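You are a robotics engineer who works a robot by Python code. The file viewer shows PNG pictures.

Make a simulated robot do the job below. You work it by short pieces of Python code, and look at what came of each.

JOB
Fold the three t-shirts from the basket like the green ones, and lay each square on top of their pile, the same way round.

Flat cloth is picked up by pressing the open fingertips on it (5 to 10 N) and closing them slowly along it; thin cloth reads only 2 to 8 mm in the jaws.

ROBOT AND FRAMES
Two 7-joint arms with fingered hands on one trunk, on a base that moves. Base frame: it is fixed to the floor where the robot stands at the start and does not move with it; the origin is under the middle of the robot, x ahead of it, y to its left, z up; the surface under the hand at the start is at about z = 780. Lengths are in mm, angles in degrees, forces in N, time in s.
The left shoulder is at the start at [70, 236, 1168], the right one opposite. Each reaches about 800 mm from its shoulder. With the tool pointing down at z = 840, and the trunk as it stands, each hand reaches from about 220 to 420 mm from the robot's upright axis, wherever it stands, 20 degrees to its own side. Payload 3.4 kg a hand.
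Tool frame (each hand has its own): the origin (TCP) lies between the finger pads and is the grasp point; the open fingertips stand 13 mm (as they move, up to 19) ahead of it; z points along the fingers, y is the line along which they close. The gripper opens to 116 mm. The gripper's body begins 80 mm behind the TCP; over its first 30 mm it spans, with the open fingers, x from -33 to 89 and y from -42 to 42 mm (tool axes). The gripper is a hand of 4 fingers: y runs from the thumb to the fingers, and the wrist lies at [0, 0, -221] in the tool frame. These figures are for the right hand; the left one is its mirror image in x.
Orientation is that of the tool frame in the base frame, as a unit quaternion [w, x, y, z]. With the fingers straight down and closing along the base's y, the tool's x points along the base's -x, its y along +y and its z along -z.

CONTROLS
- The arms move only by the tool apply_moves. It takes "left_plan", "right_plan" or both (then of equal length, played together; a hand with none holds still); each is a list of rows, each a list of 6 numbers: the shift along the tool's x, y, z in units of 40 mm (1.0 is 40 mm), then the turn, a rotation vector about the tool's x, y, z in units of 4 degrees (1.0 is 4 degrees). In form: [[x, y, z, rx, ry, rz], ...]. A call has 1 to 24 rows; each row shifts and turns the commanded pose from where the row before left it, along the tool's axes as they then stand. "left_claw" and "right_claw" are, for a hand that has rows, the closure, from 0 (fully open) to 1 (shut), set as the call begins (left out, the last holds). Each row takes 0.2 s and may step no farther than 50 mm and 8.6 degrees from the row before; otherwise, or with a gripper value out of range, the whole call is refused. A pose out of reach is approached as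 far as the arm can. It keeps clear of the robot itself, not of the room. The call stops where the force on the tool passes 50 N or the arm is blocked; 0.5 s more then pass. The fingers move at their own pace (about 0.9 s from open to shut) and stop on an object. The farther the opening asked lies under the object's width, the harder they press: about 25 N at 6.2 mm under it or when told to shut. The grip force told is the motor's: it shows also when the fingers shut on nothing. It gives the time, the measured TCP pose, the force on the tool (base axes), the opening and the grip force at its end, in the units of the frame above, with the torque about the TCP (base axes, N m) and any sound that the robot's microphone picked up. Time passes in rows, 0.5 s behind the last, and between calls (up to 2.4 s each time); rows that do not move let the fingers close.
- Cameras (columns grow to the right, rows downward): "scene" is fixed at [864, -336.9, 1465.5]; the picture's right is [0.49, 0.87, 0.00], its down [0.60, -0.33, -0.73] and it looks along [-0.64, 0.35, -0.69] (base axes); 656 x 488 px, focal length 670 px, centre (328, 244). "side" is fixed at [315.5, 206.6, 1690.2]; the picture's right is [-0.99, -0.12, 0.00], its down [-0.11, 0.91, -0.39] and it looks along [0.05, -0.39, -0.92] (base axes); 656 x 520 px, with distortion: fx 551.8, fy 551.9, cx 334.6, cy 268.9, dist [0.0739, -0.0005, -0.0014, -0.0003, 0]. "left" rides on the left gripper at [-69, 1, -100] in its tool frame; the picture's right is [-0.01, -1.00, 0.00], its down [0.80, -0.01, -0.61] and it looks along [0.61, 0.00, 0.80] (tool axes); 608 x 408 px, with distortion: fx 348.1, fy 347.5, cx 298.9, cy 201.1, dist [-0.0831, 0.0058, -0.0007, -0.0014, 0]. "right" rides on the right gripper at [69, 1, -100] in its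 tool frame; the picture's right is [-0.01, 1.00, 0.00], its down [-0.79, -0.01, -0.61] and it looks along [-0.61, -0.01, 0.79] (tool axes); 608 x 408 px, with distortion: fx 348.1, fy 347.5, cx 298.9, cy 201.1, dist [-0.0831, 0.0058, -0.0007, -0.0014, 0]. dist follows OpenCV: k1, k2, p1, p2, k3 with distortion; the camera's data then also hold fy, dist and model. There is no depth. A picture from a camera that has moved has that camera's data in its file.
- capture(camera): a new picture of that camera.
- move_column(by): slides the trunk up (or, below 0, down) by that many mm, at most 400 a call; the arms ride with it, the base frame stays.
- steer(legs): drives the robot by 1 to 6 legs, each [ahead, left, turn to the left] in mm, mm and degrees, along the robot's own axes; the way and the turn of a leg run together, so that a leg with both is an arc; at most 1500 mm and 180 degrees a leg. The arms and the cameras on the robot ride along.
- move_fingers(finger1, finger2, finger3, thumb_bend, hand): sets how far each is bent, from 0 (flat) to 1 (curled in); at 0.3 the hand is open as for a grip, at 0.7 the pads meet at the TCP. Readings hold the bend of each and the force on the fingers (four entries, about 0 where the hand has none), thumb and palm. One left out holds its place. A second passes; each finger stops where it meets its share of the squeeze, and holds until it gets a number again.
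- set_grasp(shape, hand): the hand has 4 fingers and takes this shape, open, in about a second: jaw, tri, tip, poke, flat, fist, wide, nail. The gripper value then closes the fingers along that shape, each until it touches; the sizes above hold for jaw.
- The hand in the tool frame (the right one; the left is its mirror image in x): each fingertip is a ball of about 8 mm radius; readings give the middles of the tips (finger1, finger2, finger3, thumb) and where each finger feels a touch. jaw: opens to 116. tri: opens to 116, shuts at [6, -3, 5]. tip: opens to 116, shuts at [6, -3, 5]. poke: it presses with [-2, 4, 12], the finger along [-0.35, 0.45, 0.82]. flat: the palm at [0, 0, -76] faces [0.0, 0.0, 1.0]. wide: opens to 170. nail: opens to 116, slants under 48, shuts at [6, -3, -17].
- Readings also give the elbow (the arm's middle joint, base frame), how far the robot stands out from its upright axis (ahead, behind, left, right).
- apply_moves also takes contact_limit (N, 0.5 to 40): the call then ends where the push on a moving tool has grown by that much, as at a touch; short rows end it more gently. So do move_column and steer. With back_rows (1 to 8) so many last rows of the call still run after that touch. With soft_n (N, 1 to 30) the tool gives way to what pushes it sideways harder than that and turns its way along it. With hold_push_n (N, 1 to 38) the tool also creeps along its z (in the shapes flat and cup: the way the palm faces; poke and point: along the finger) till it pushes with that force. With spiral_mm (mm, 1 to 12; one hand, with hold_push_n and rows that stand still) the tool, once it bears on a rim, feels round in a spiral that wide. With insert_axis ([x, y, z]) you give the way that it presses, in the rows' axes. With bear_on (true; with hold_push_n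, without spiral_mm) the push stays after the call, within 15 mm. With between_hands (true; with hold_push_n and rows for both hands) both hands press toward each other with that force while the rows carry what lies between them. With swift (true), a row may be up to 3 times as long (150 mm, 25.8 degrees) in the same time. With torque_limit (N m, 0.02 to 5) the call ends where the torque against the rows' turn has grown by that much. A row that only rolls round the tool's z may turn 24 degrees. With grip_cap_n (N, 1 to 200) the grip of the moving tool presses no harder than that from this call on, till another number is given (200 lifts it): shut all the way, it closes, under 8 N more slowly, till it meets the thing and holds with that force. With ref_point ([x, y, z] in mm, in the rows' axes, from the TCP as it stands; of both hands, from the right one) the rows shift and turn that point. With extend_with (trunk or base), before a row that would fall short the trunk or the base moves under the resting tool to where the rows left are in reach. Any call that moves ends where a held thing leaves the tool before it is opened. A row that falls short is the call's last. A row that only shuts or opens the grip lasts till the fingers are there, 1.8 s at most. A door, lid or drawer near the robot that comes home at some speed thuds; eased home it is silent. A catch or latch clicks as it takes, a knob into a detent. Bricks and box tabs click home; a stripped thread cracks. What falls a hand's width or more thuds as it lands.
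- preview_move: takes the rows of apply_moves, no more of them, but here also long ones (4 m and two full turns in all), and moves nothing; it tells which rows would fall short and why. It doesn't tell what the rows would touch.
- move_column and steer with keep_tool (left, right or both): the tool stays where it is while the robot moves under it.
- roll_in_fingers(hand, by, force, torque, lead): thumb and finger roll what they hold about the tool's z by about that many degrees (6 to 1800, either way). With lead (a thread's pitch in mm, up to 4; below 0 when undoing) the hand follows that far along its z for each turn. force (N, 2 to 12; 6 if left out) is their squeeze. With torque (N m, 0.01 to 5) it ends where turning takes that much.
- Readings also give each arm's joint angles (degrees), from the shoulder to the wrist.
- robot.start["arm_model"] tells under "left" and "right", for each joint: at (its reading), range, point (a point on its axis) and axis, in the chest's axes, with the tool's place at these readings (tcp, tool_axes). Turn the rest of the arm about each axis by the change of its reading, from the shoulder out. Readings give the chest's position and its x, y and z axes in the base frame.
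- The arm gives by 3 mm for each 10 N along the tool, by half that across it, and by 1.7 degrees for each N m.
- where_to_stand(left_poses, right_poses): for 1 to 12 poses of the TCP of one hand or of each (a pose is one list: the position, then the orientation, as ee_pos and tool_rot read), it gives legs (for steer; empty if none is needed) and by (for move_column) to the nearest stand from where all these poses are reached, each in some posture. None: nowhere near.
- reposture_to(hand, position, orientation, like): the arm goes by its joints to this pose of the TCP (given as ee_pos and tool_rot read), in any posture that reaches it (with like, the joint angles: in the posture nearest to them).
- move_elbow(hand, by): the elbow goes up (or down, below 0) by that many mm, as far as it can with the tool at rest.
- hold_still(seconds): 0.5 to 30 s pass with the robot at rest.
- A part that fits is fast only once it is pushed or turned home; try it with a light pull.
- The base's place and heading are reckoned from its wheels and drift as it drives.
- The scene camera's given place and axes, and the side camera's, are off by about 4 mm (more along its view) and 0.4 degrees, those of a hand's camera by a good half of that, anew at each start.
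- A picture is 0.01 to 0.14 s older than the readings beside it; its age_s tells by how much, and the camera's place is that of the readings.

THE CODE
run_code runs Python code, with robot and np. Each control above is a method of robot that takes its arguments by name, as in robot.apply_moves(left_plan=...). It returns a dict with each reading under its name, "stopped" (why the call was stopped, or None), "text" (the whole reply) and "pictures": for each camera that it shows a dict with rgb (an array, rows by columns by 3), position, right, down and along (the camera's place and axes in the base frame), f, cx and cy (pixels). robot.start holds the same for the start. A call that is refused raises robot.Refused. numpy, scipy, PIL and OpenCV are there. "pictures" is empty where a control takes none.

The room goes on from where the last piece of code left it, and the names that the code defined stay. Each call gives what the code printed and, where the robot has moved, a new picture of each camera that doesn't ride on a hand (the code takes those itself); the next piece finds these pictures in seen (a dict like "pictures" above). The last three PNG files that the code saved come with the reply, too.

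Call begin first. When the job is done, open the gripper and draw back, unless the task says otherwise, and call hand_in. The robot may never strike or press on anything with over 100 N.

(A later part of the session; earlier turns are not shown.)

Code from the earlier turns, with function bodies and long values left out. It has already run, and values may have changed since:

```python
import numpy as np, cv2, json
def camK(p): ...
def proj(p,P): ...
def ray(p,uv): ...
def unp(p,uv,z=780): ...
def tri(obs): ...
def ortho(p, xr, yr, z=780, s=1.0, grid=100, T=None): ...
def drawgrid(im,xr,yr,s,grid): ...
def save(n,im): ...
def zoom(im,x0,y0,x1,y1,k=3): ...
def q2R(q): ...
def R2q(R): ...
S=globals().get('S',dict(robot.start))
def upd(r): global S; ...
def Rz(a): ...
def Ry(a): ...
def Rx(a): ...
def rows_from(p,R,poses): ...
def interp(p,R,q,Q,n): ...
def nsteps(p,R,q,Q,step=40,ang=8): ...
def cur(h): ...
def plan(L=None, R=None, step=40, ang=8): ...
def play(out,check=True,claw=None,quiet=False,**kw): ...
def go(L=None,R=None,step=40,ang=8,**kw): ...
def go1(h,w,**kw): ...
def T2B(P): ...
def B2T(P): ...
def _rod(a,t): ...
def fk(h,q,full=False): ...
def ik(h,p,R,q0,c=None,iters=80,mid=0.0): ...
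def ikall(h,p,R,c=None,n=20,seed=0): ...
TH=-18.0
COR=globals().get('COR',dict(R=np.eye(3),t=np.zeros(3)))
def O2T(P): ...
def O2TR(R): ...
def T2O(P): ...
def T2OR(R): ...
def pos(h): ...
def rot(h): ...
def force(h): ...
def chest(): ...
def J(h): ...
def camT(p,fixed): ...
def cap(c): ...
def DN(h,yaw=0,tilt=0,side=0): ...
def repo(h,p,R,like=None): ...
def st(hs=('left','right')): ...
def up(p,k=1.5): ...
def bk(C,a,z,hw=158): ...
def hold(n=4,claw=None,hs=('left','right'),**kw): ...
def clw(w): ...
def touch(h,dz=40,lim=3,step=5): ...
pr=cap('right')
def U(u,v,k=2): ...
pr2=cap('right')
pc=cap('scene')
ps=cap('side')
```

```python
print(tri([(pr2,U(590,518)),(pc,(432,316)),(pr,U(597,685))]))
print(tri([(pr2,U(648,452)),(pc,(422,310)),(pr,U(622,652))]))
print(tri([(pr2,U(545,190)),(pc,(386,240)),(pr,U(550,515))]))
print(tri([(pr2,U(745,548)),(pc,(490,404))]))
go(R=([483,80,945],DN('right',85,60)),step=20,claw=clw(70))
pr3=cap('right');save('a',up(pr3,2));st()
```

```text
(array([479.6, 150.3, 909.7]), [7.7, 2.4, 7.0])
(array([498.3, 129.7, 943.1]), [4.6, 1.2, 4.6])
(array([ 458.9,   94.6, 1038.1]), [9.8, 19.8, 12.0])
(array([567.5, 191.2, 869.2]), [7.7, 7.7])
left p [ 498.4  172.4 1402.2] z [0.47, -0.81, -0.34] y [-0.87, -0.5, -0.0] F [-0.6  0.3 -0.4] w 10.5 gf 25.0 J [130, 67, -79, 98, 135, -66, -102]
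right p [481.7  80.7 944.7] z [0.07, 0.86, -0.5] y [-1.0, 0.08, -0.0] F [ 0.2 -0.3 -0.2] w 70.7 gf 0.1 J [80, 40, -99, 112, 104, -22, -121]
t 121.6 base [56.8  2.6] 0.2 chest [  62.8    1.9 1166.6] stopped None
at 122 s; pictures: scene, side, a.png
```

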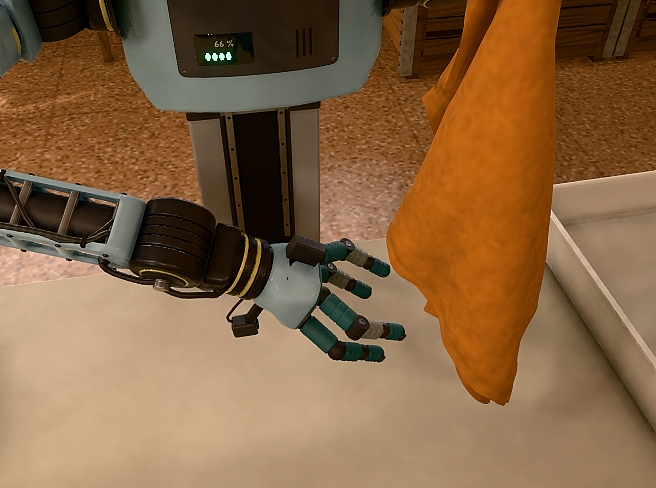

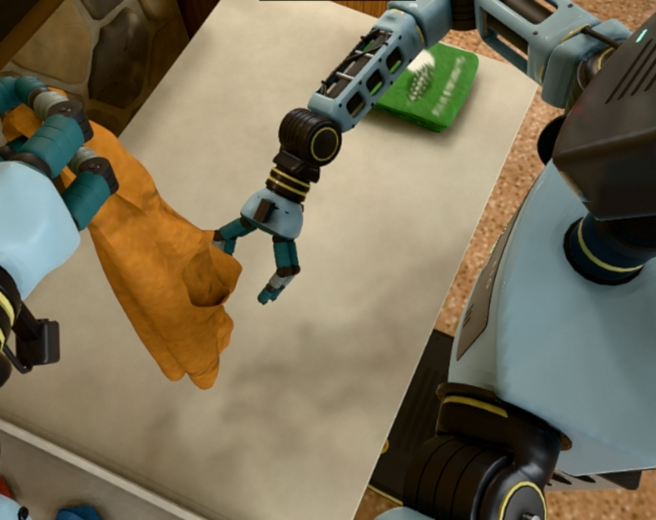

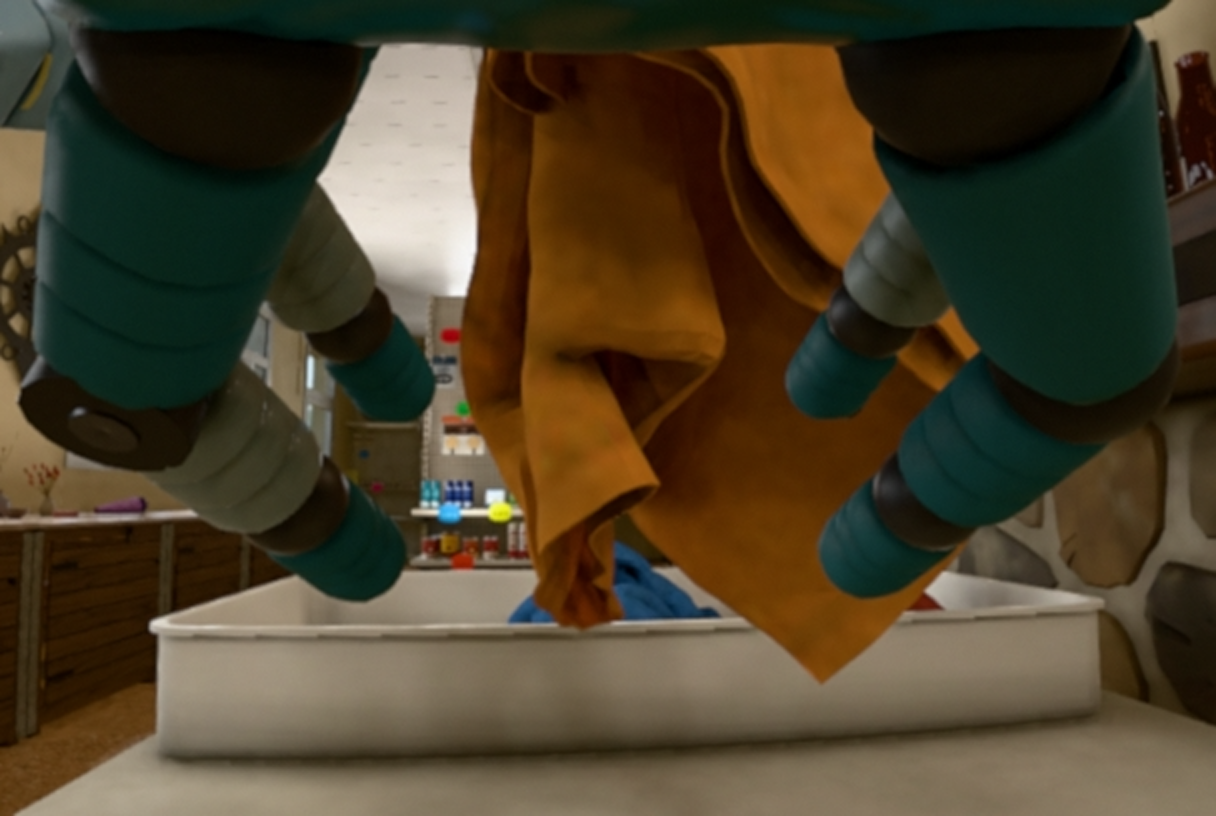

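```python
print(tri([(pr2,U(590,518)),(pr3,U(585,625))]))
go(R=([480,152,935],DN('right',85,60)),step=15)
pa=cap('right')
hold(5,1.0,hs=['right'])
pb=cap('right');st()
save('a',np.hstack([up(pa,1),up(pb,1)]))
```

```text
(array([480.7, 205. , 893.3]), [1.6, 1.6])
left p [ 499.7  173.7 1400.4] z [0.47, -0.81, -0.34] y [-0.87, -0.5, -0.0] F [ 0.4  0.  -1. ] w 10.5 gf 25.2 J [131, 67, -79, 98, 135, -66, -102]
right p [480.2 149.4 935.2] z [0.08, 0.86, -0.5] y [-1.0, 0.09, -0.0] F [-0.3  0.   0.9] w 0.0 gf 25.3 J [85, 25, -105, 105, 92, -15, -103]
t 127.0 base [56.8  2.6] 0.2 chest [  61.8    2.6 1164.7] stopped None
at 127 s; pictures: scene, side, a.png
```

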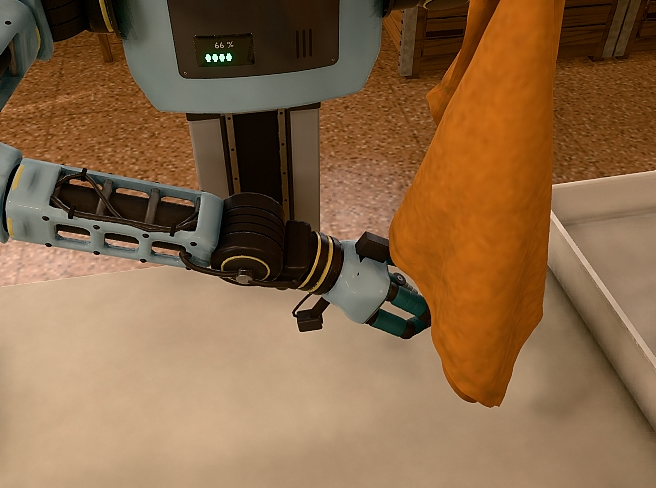

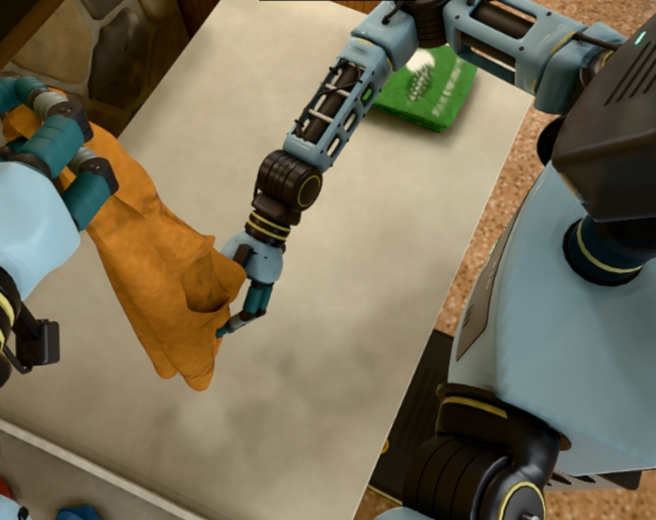

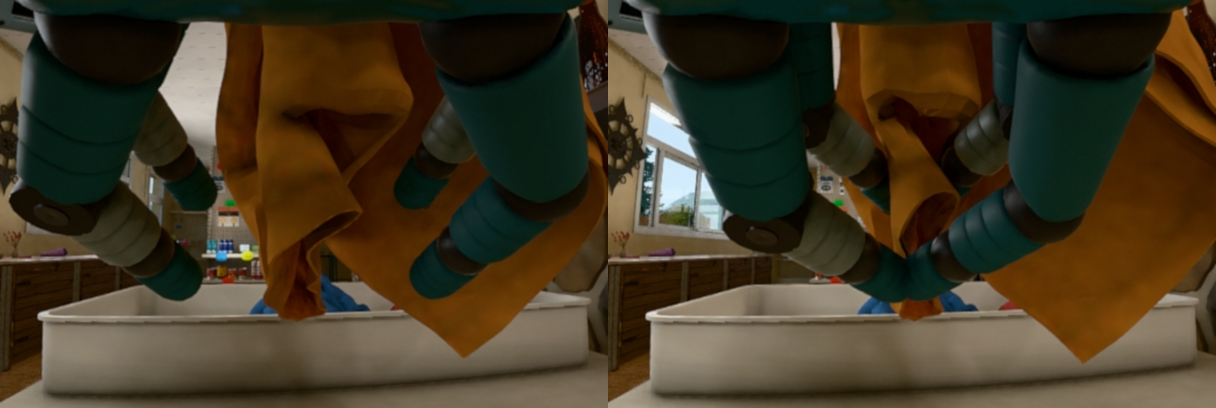

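```python
print(S['right_fingertips'],S['right_finger forces'])
print(tri([(pa,U(293,318,1)),(pr3,U(585,625))]),tri([(pa,U(360,210,1)),(pr3,U(658,485))]))
hold(4,clw(70),hs=['right'])
go(R=([478,198,922],DN('right',85,60)),step=15)
pa=cap('right')
hold(5,1.0,hs=['right'])
pb=cap('right');st();print(S['right_fingertips'])
save('a',np.hstack([up(pa,1),up(pb,1)]))
```

```text
[[18.5, 7.0, 5.6], [-19.2, 6.9, 6.9], [-18.4, -8.3, 5.9], [19.2, -2.2, 5.5]] [0.0, 0.0, 0.0, 0.0, 0.1, 0.0]
(array([483.1, 275.8, 881.1]), [2.3, 2.3]) (array([500.2, 156.7, 941.6]), [0.5, 0.5])
left p [ 499.7  173.7 1400.4] z [0.47, -0.81, -0.34] y [-0.87, -0.5, -0.0] F [ 0.7  0.3 -0.6] w 10.5 gf 25.0 J [130, 68, -79, 99, 135, -65, -103]
right p [478.9 203.3 923.4] z [0.08, 0.86, -0.5] y [-1.0, 0.09, 0.0] F [0.1 0.6 0.7] w 0.0 gf 24.8 J [82, 14, -106, 95, 86, -13, -96]
t 136.0 base [56.8  2.6] 0.2 chest [  62.7    3.8 1170.2] stopped None
[[19.3, 8.9, 5.6], [-19.2, 8.5, 5.6], [-19.4, -7.5, 8.0], [18.8, -4.2, 5.8]]
at 136 s; pictures: scene, side, a.png
```

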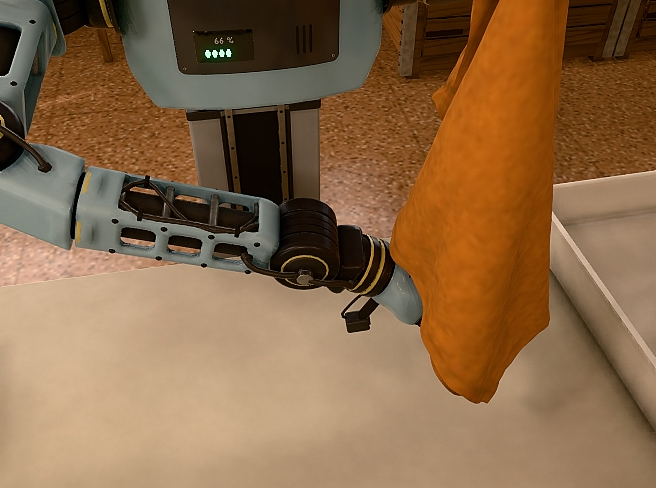

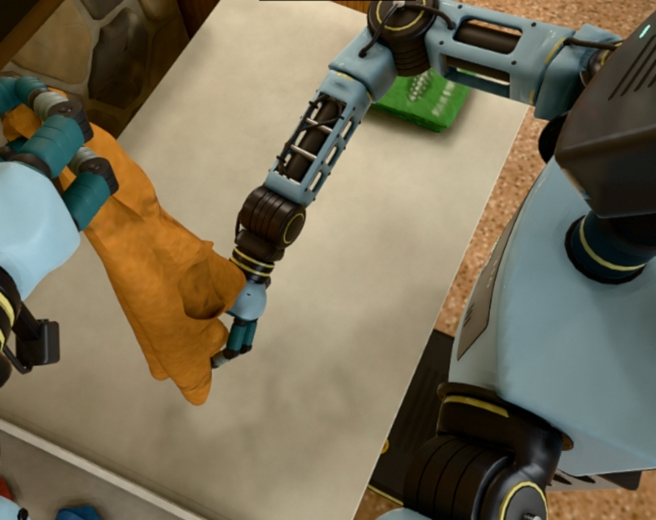

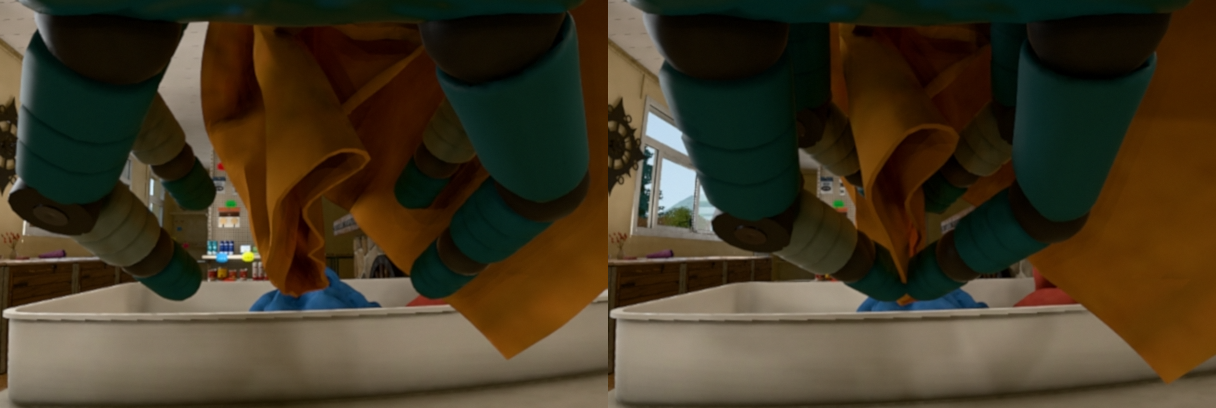

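```python
go(L=([499,190,1370],None),R=([470,60,950],None),step=15)
pa=cap('right');save('a',up(pa,1.5));st()
```

```text
left p [ 499.7  188.9 1366.8] z [0.47, -0.81, -0.34] y [-0.87, -0.5, -0.0] F [-0.1 -0.6  0.2] w 10.5 gf 24.5 J [126, 74, -79, 104, 136, -63, -106]
right p [471.1  57.6 948.7] z [0.08, 0.86, -0.5] y [-1.0, 0.09, 0.0] F [ 0.7 -0.1  0.4] w 0.0 gf 25.3 J [79, 46, -99, 116, 105, -22, -124]
t 139.8 base [56.8  2.6] 0.2 chest [  61.4    4.4 1170.2] stopped None
at 140 s; pictures: scene, side, a.png
```

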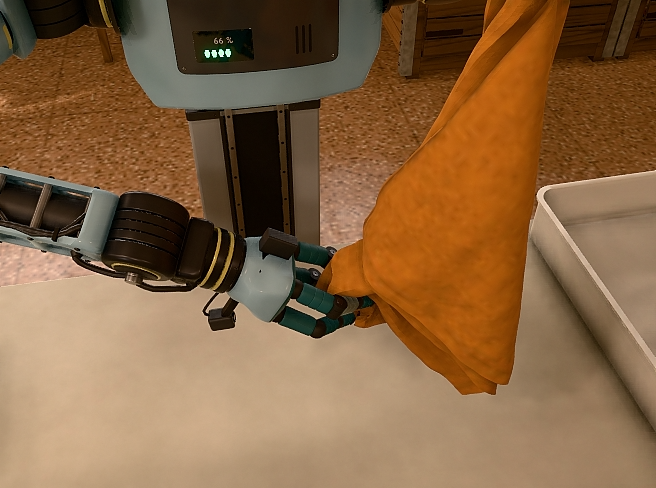

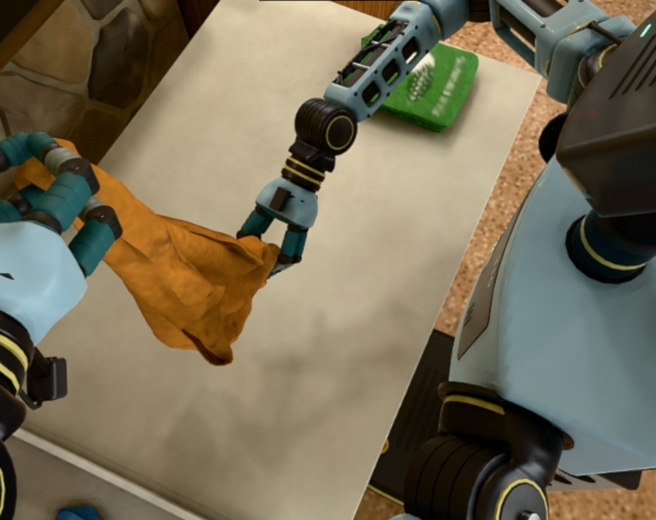

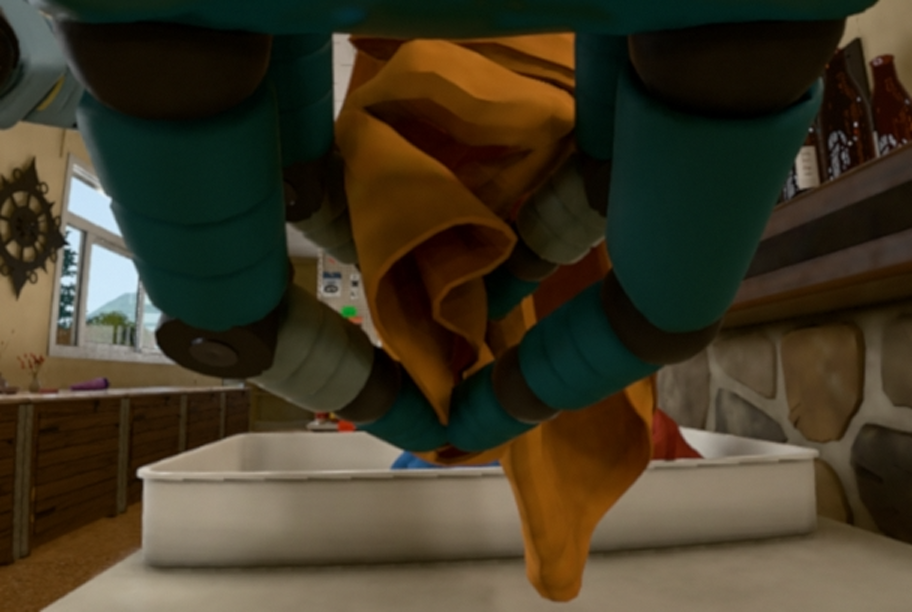

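```python
go(L=[([490,230,1330],DN('left',-65,60)),([480,210,1270],DN('left',-70,45))],R=[([480,-110,1100],DN('right',80,50)),([480,-200,1270],DN('right',70,40))],step=25)
hold(5);st()
```

```text
left p [ 480.1  207.7 1273.1] z [0.24, -0.67, -0.7] y [-0.94, -0.34, 0.0] F [ 0.3 -0.   0.2] w 10.5 gf 24.8 J [124, 70, -81, 101, 134, -86, -115]
right p [ 480.5 -199.4 1271. ] z [0.22, 0.6, -0.77] y [-0.94, 0.34, -0.01] F [-0.5  0.  -0.6] w 0.0 gf 25.4 J [119, 66, -73, 100, 129, -92, -110]
t 148.2 base [56.8  2.6] 0.2 chest [  61.6    1.8 1169.4] stopped None
at 148 s; pictures: scene, side
```

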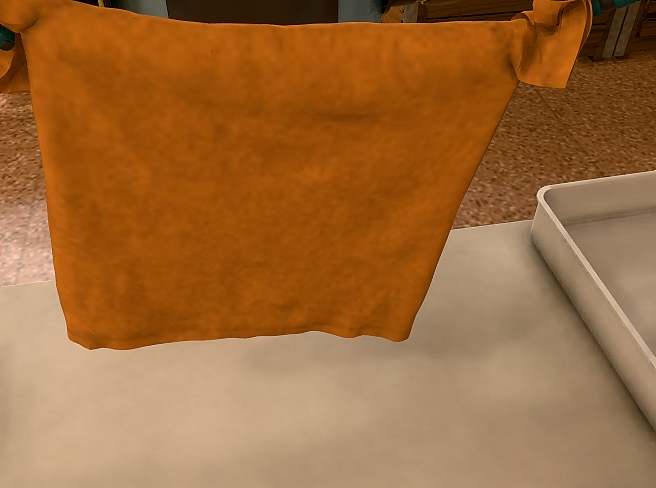

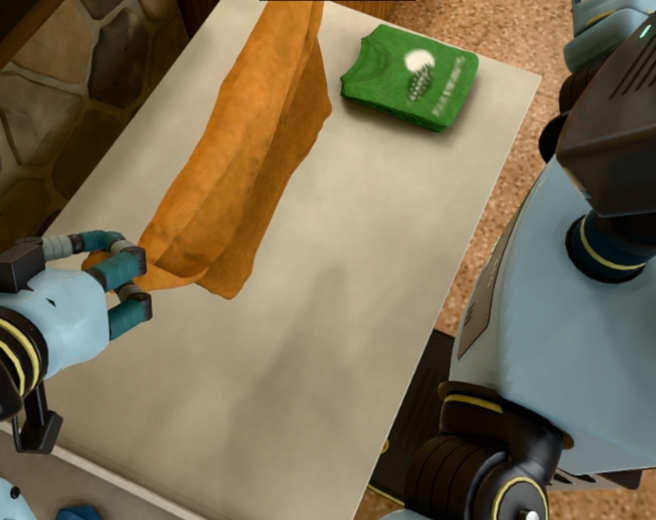

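```python
def both(x,z,hw,yaw=70,tilt=30,yc=0):
    return ([x,yc+hw,z],DN('left',-yaw,tilt)),([x,yc-hw,z],DN('right',yaw,tilt))
def goboth(lst,**kw):
    W=[both(*a) for a in lst]
    return go(L=[w[0] for w in W],R=[w[1] for w in W],**kw)
goboth([(400,1260,208,70,25),(330,1240,208,70,10)],step=15)
hold(5);st()
pc=cap('scene');save('a',pc['rgb'])
```

```text
left p [ 327.7  207.2 1240.8] z [0.06, -0.16, -0.99] y [-0.94, -0.35, -0.0] F [-0.1 -1.3  0.1] w 10.5 gf 25.1 J [141, 64, -82, 118, 141, -112, -89]
right p [ 330.3 -208.1 1241.4] z [0.06, 0.17, -0.98] y [-0.94, 0.35, 0.0] F [-0.7  0.9 -0.1] w 0.0 gf 25.2 J [133, 64, -74, 118, 140, -114, -87]
t 152.0 base [56.8  2.6] 0.2 chest [  59.9    1.7 1166.3] stopped None
at 152 s; pictures: scene, side, a.png
```

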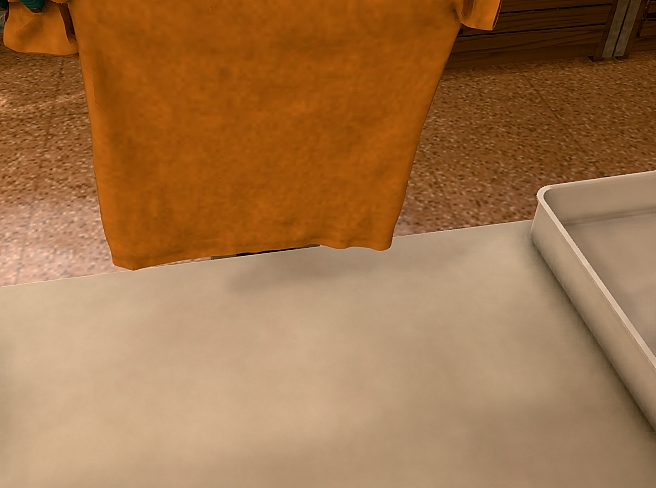

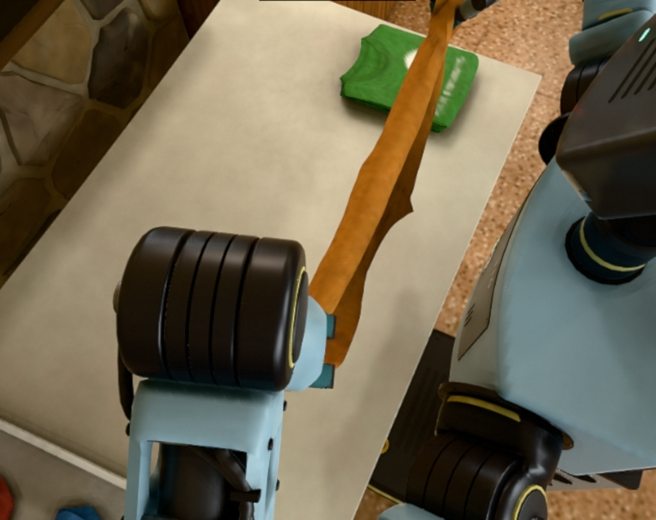

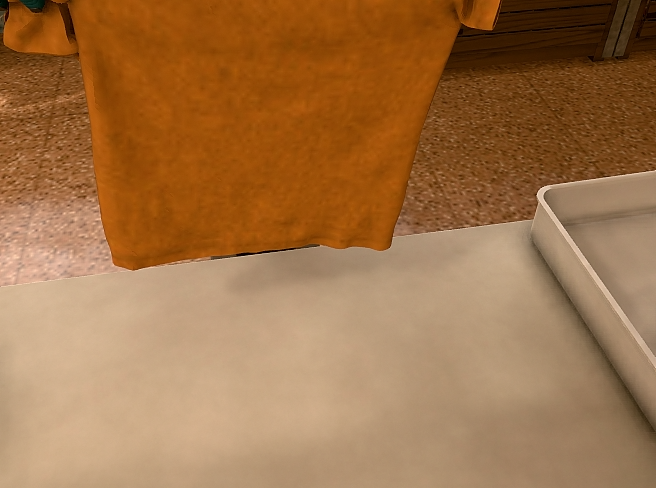

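```python
print(unp(pc,(250,255),z=907))
goboth([(300,1135,208,70,10),(340,1095,208,65,12),(560,890,208,55,25),(650,815,208,50,28)],step=20)
st()
```

```text
[346.9 -34.9 907. ]
left p [650.8 209.  812.8] z [0.3, -0.36, -0.88] y [-0.77, -0.64, 0.0] F [ 0.3 -0.9  0.5] w 10.5 gf 25.2 J [81, 47, -106, 78, 100, -40, -115]
right p [ 650.  -207.1  814.5] z [0.3, 0.36, -0.88] y [-0.77, 0.64, -0.0] F [-0.4  0.2 -0.5] w 0.0 gf 24.9 J [74, 48, -95, 79, 93, -45, -113]
t 162.0 base [56.8  2.6] 0.2 chest [  62.     1.7 1172. ] stopped None
at 162 s; pictures: scene, side
```

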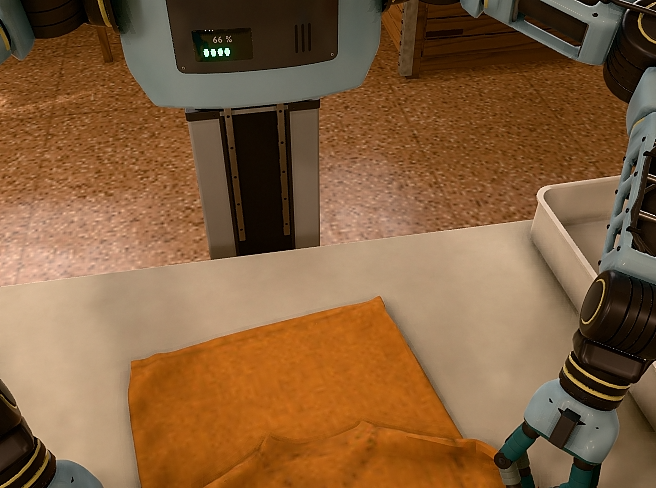

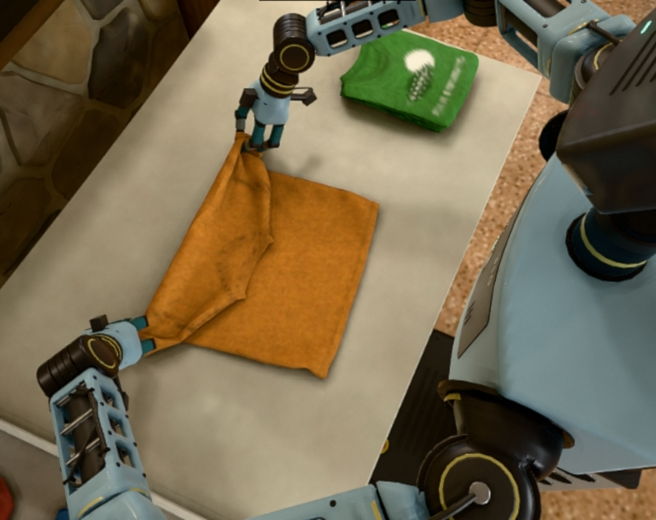

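```python
goboth([(652,802,205,50,28)],step=10)
hold(4,clw(50))
goboth([(652,830,235,50,28),(640,930,260,45,20)],step=20)
def park():
    go(L=([380,420,1050],DN('left',-20,0)),R=([380,-400,1050],DN('right',20,0)),claw=0)
park()
def top(xr=(200,900),yr=(-400,400),s=1.4,z=784,name='o',grid=50):
    ps=cap('side'); im=ortho(ps,xr,yr,z=z,s=s,grid=grid); save(name,im); return ps
ps=top()
```

```text
at 174 s; pictures: scene, side, o.png
```

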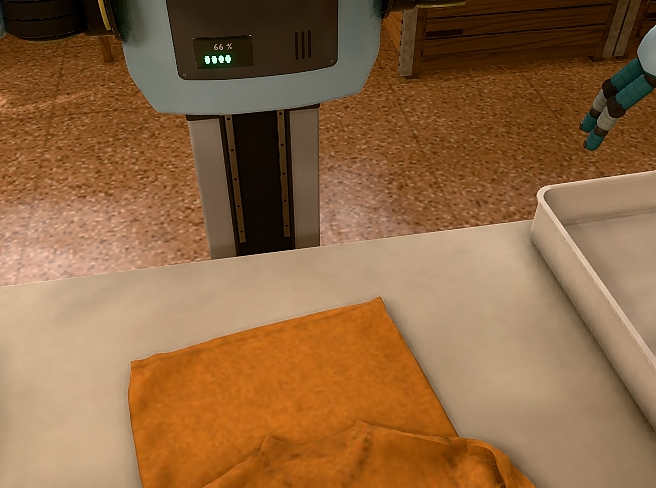

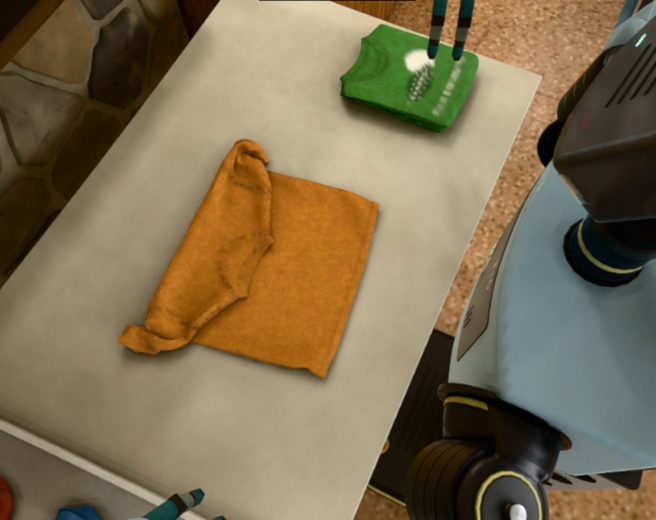

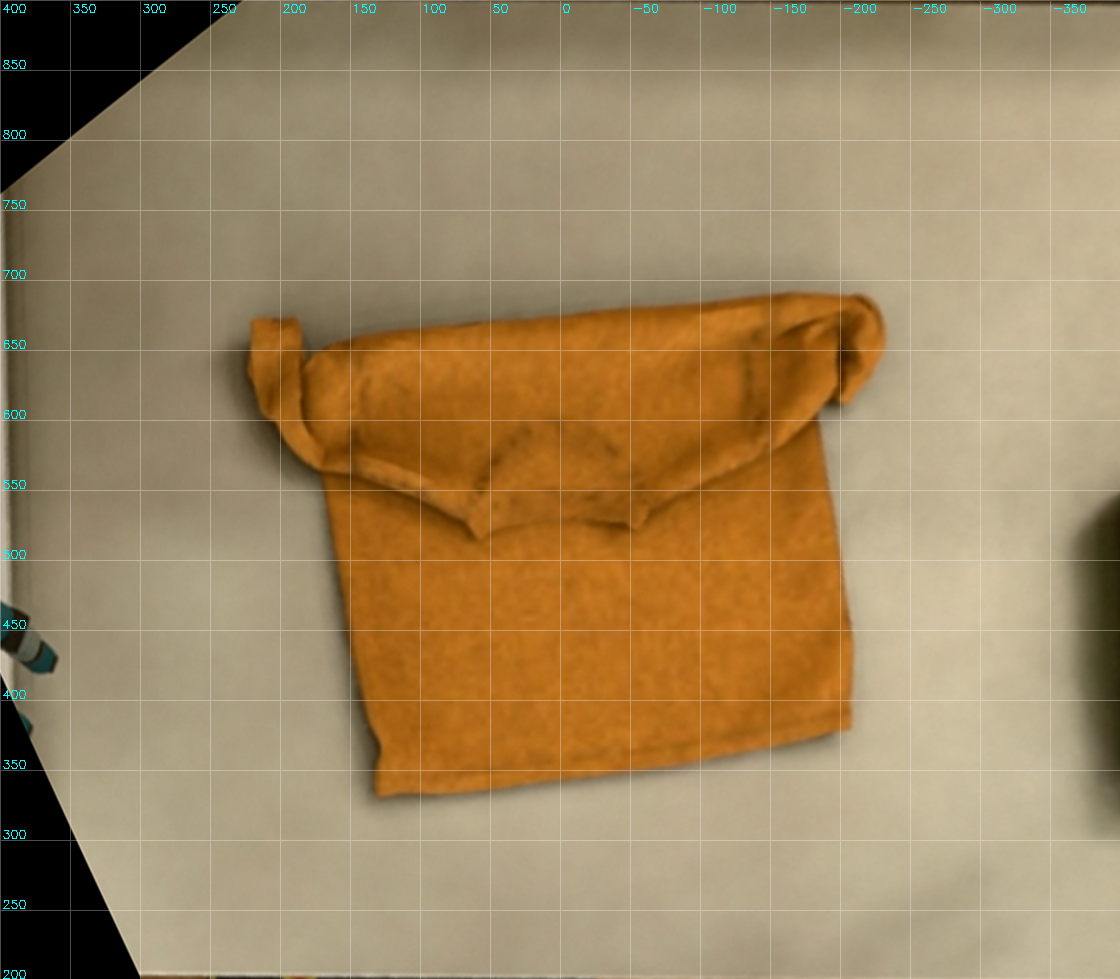

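```python
go(R=([560,-10,920],DN('right',0,-10)))
pr=cap('right');save('a',up(pr,2))
go(R=([560,-10,900],DN('right',70,0)))
pr2=cap('right');save('b',up(pr2,2))
```

```text
at 180 s; pictures: scene, side, a.png, b.png
```

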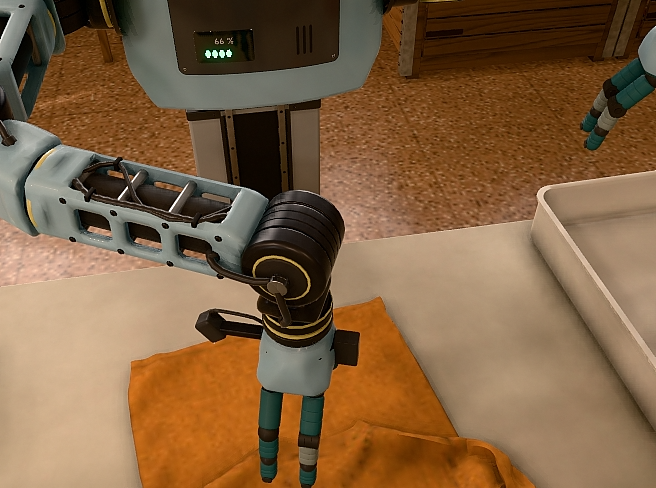

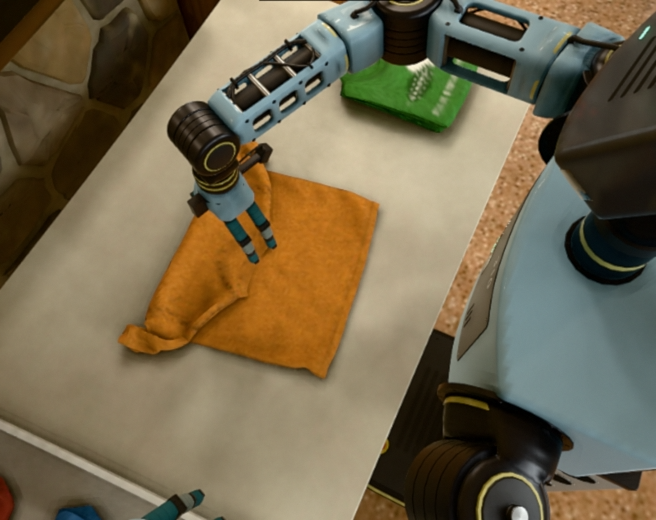

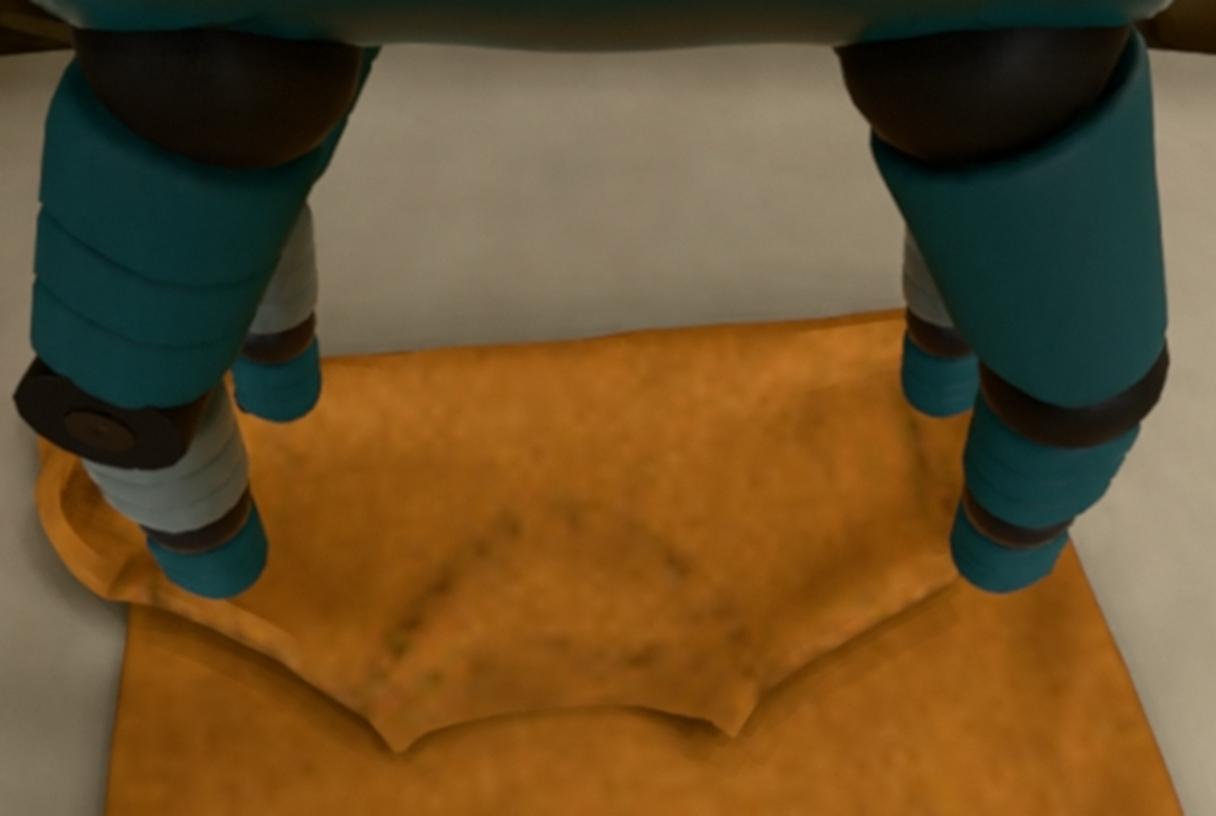

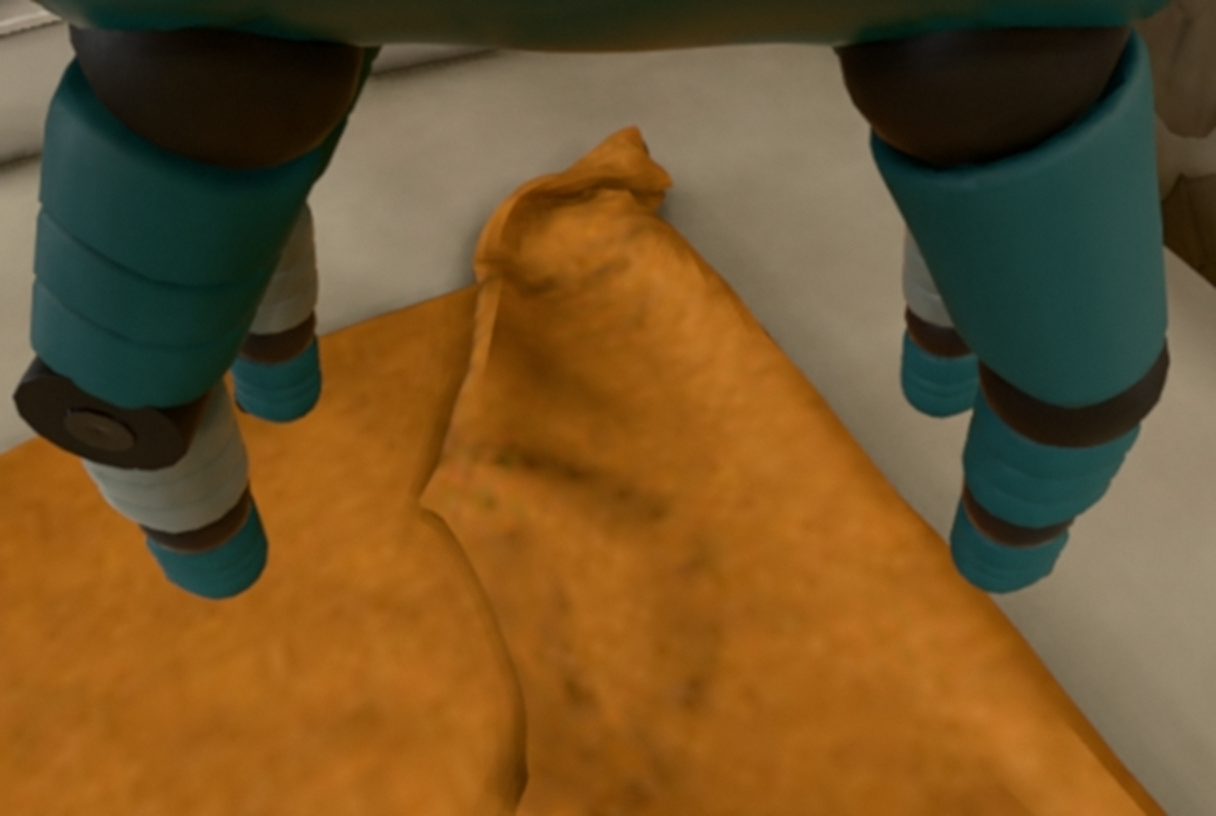

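```python
def tipsB(h,w=None):
    p,R=cur(h)
    T=np.array(S[h+'_fingertips'])
    if w is not None: T=T.copy();T[:,1]=np.sign(T[:,1])*(w/2+8)
    return p+T@R.T
def hview(h,p=None,z=784,half=90,s=3,ctr=None,marks=None):
    p=cap(h) if p is None else p
    c=pos(h) if ctr is None else np.array(ctr,float)
    xr=(round(c[0])-half,round(c[0])+half);yr=(round(c[1])-half,round(c[1])+half)
    im=ortho(p,xr,yr,z=z,s=s,grid=20)
    for t in (tipsB(h) if marks is None else marks):
        cv2.circle(im,(int((yr[1]-t[1])*s),int((xr[1]-t[0])*s)),int(8*s),(255,0,255),1)
    return im
def hv2(**kw):
    save('h',np.hstack([hview('left',**kw),hview('right',**kw)]))
go(R=([500,-150,930],DN('right',80,0)))
go(L=([352,100,880],DN('left',-82)),R=([392,-175,880],DN('right',98)),claw=clw(32))
hv2();st()
```

```text
PREVIEW: ['left hand would fall short: row 6 (row 6: joint 4 at its end (1 is at the shoulder); short by 25.0 mm and 4.0 degrees; another posture of the arm reaches the last pose; with extend_with the robot looks for a place from which the rows are in reach)']
Traceback (most recent call last):
  File "code34", line 18, in <module>
    go(L=([352,100,880],DN('left',-82)),R=([392,-175,880],DN('right',98)),claw=clw(32))
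    ~~^^^^^^^^^^^^^^^^^^^^^^^^^^^^^^^^^^^^^^^^^^^^^^^^^^^^^^^^^^^^^^^^^^^^^^^^^^^^^^^^^
RuntimeError: would fall short
at 181 s; pictures: scene, side
```

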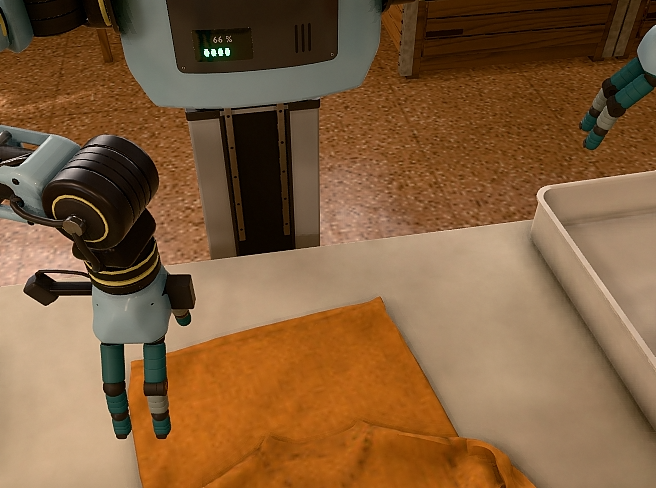

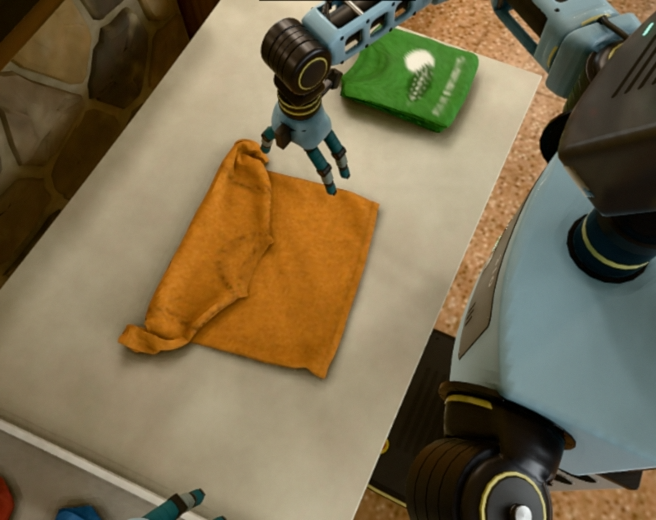

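```python
def basepose():
    b=S['robot x, y, heading']; p=O2T([b[0],b[1],0]); a=b[2]-TH+np.degrees(np.arctan2(COR['R'][1,0],COR['R'][0,0]))
    return p[0],p[1],a
def base_to(x,y,a=0,**kw):
    bx,by,ba=basepose(); d=Rz(-ba)@[x-bx,y-by,0]
    da=a-ba if abs(a-ba)>0.7 else 0
    return upd(robot.steer(legs=[[float(d[0]),float(d[1]),float(da)]],**kw))
base_to(10,-20)
go(L=[([420,250,950],DN('left',-60)),([352,100,880],DN('left',-82))],R=[([420,-175,900],DN('right',90)),([392,-175,880],DN('right',98))],claw=clw(32))
hv2();st()
```

```text
left p [354.5 100.4 879. ] z [-0.0, -0.0, -1.0] y [-0.99, -0.14, 0.0] F [-1.  -0.8  0.5] w 32.0 gf 0.1 J [92, 45, -107, 129, 82, -77, -88]
right p [ 394.1 -173.9  878.8] z [-0.0, -0.0, -1.0] y [-0.99, -0.14, 0.0] F [-0.4 -0.1 -0.6] w 31.1 gf 0.0 J [82, 51, -95, 123, 80, -83, -115]
t 185.9 base [  8.7 -18.3] 0.5 chest [  14.3  -20.1 1170.1] stopped None
at 186 s; pictures: scene, side, h.png
```

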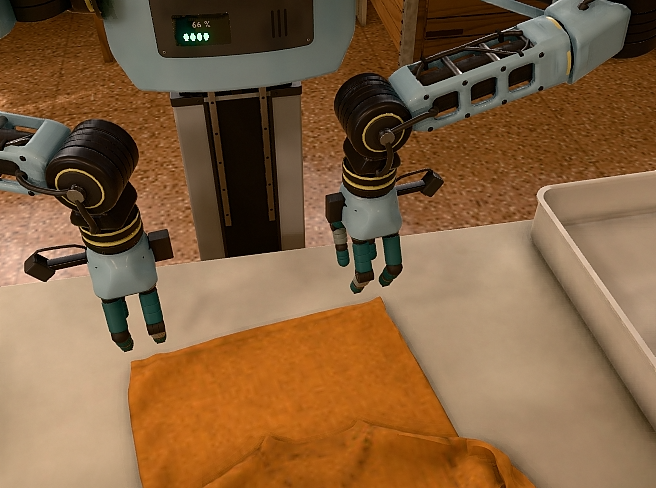

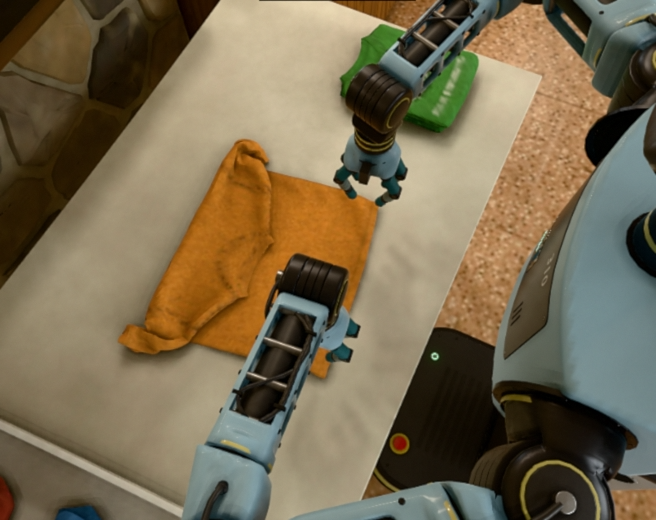

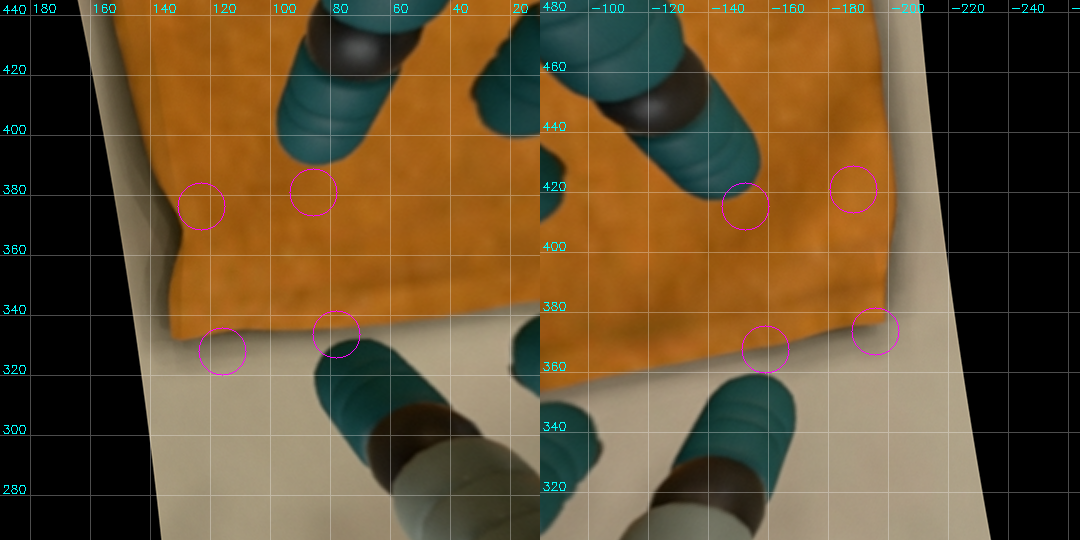

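```python
def pinch(hs=('left','right'),zs=784,F=6,slow=True,verbose=True):
    # hands hover over the spots, fingers open: go down, press, close
    W={}
    for h in hs:
        p,R=cur(h); W['L' if h=='left' else 'R']=([p[0],p[1],min(p[2],zs+13+10)],R)
    go(step=25,**W)
    hold(5,None,hs=hs,hold_push_n=F,grip_cap_n=200)
    for i in range(3):
        if all(force(h)[2]>F*0.55 for h in hs): break
        hold(3,None,hs=hs,hold_push_n=F)
    z0={h:(round(pos(h)[2],1),round(force(h)[2],1)) for h in hs}
    if slow:
        hold(6,1.0,hs=hs,hold_push_n=F,grip_cap_n=7.5)
        w1={h:S[h+'_grip_width'] for h in hs}
        hold(3,1.0,hs=hs,grip_cap_n=200)
    else:
        hold(6,1.0,hs=hs,hold_push_n=F); w1=None
    if verbose: print('pressed',z0,w1,'closed',{h:(S[h+'_grip_width'],round(pos(h)[2],1),round(force(h)[2],1)) for h in hs})
def rel(dl=None,dr=None,**kw):
    return go(L=None if dl is None else (pos('left')+dl,None),R=None if dr is None else (pos('right')+dr,None),**kw)
def hands(name='a',k=1):
    a,b=cap('left'),cap('right'); save(name,np.hstack([up(a,k),up(b,k)])); return a,b
go(L=([355,101,830],DN('left',-86)),R=([394,-170,830],DN('right',99)))
pinch()
a0_,b0_=cap('left'),cap('right')
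rel([10,0,50],[10,0,50],step=10)
a,b=cap('left'),cap('right');save('a',np.vstack([np.hstack([up(a0_,1),up(b0_,1)]),np.hstack([up(a,1),up(b,1)])]));st()
```

```text
off right 6.1
pressed {'left': (np.float64(795.1), np.float64(5.8)), 'right': (np.float64(793.6), np.float64(4.9))} {'left': 0.0, 'right': 3.9} closed {'left': (0.4, np.float64(795.1), np.float64(7.4)), 'right': (4.7, np.float64(794.1), np.float64(5.4))}
left p [365.4  99.9 842.3] z [0.0, -0.0, -1.0] y [-1.0, -0.08, -0.0] F [0.5 0.3 0.1] w 0.4 gf 25.2 J [88, 43, -109, 124, 76, -74, -93]
right p [ 403.3 -170.5  843.4] z [-0.0, -0.0, -1.0] y [-0.99, -0.15, 0.0] F [-0.6  1.3 -0.5] w 4.7 gf 24.8 J [78, 49, -97, 118, 75, -80, -118]
t 195.0 base [  8.7 -18.3] 0.5 chest [  14.7  -20.7 1170.3] stopped None
at 195 s; pictures: scene, side, a.png
```

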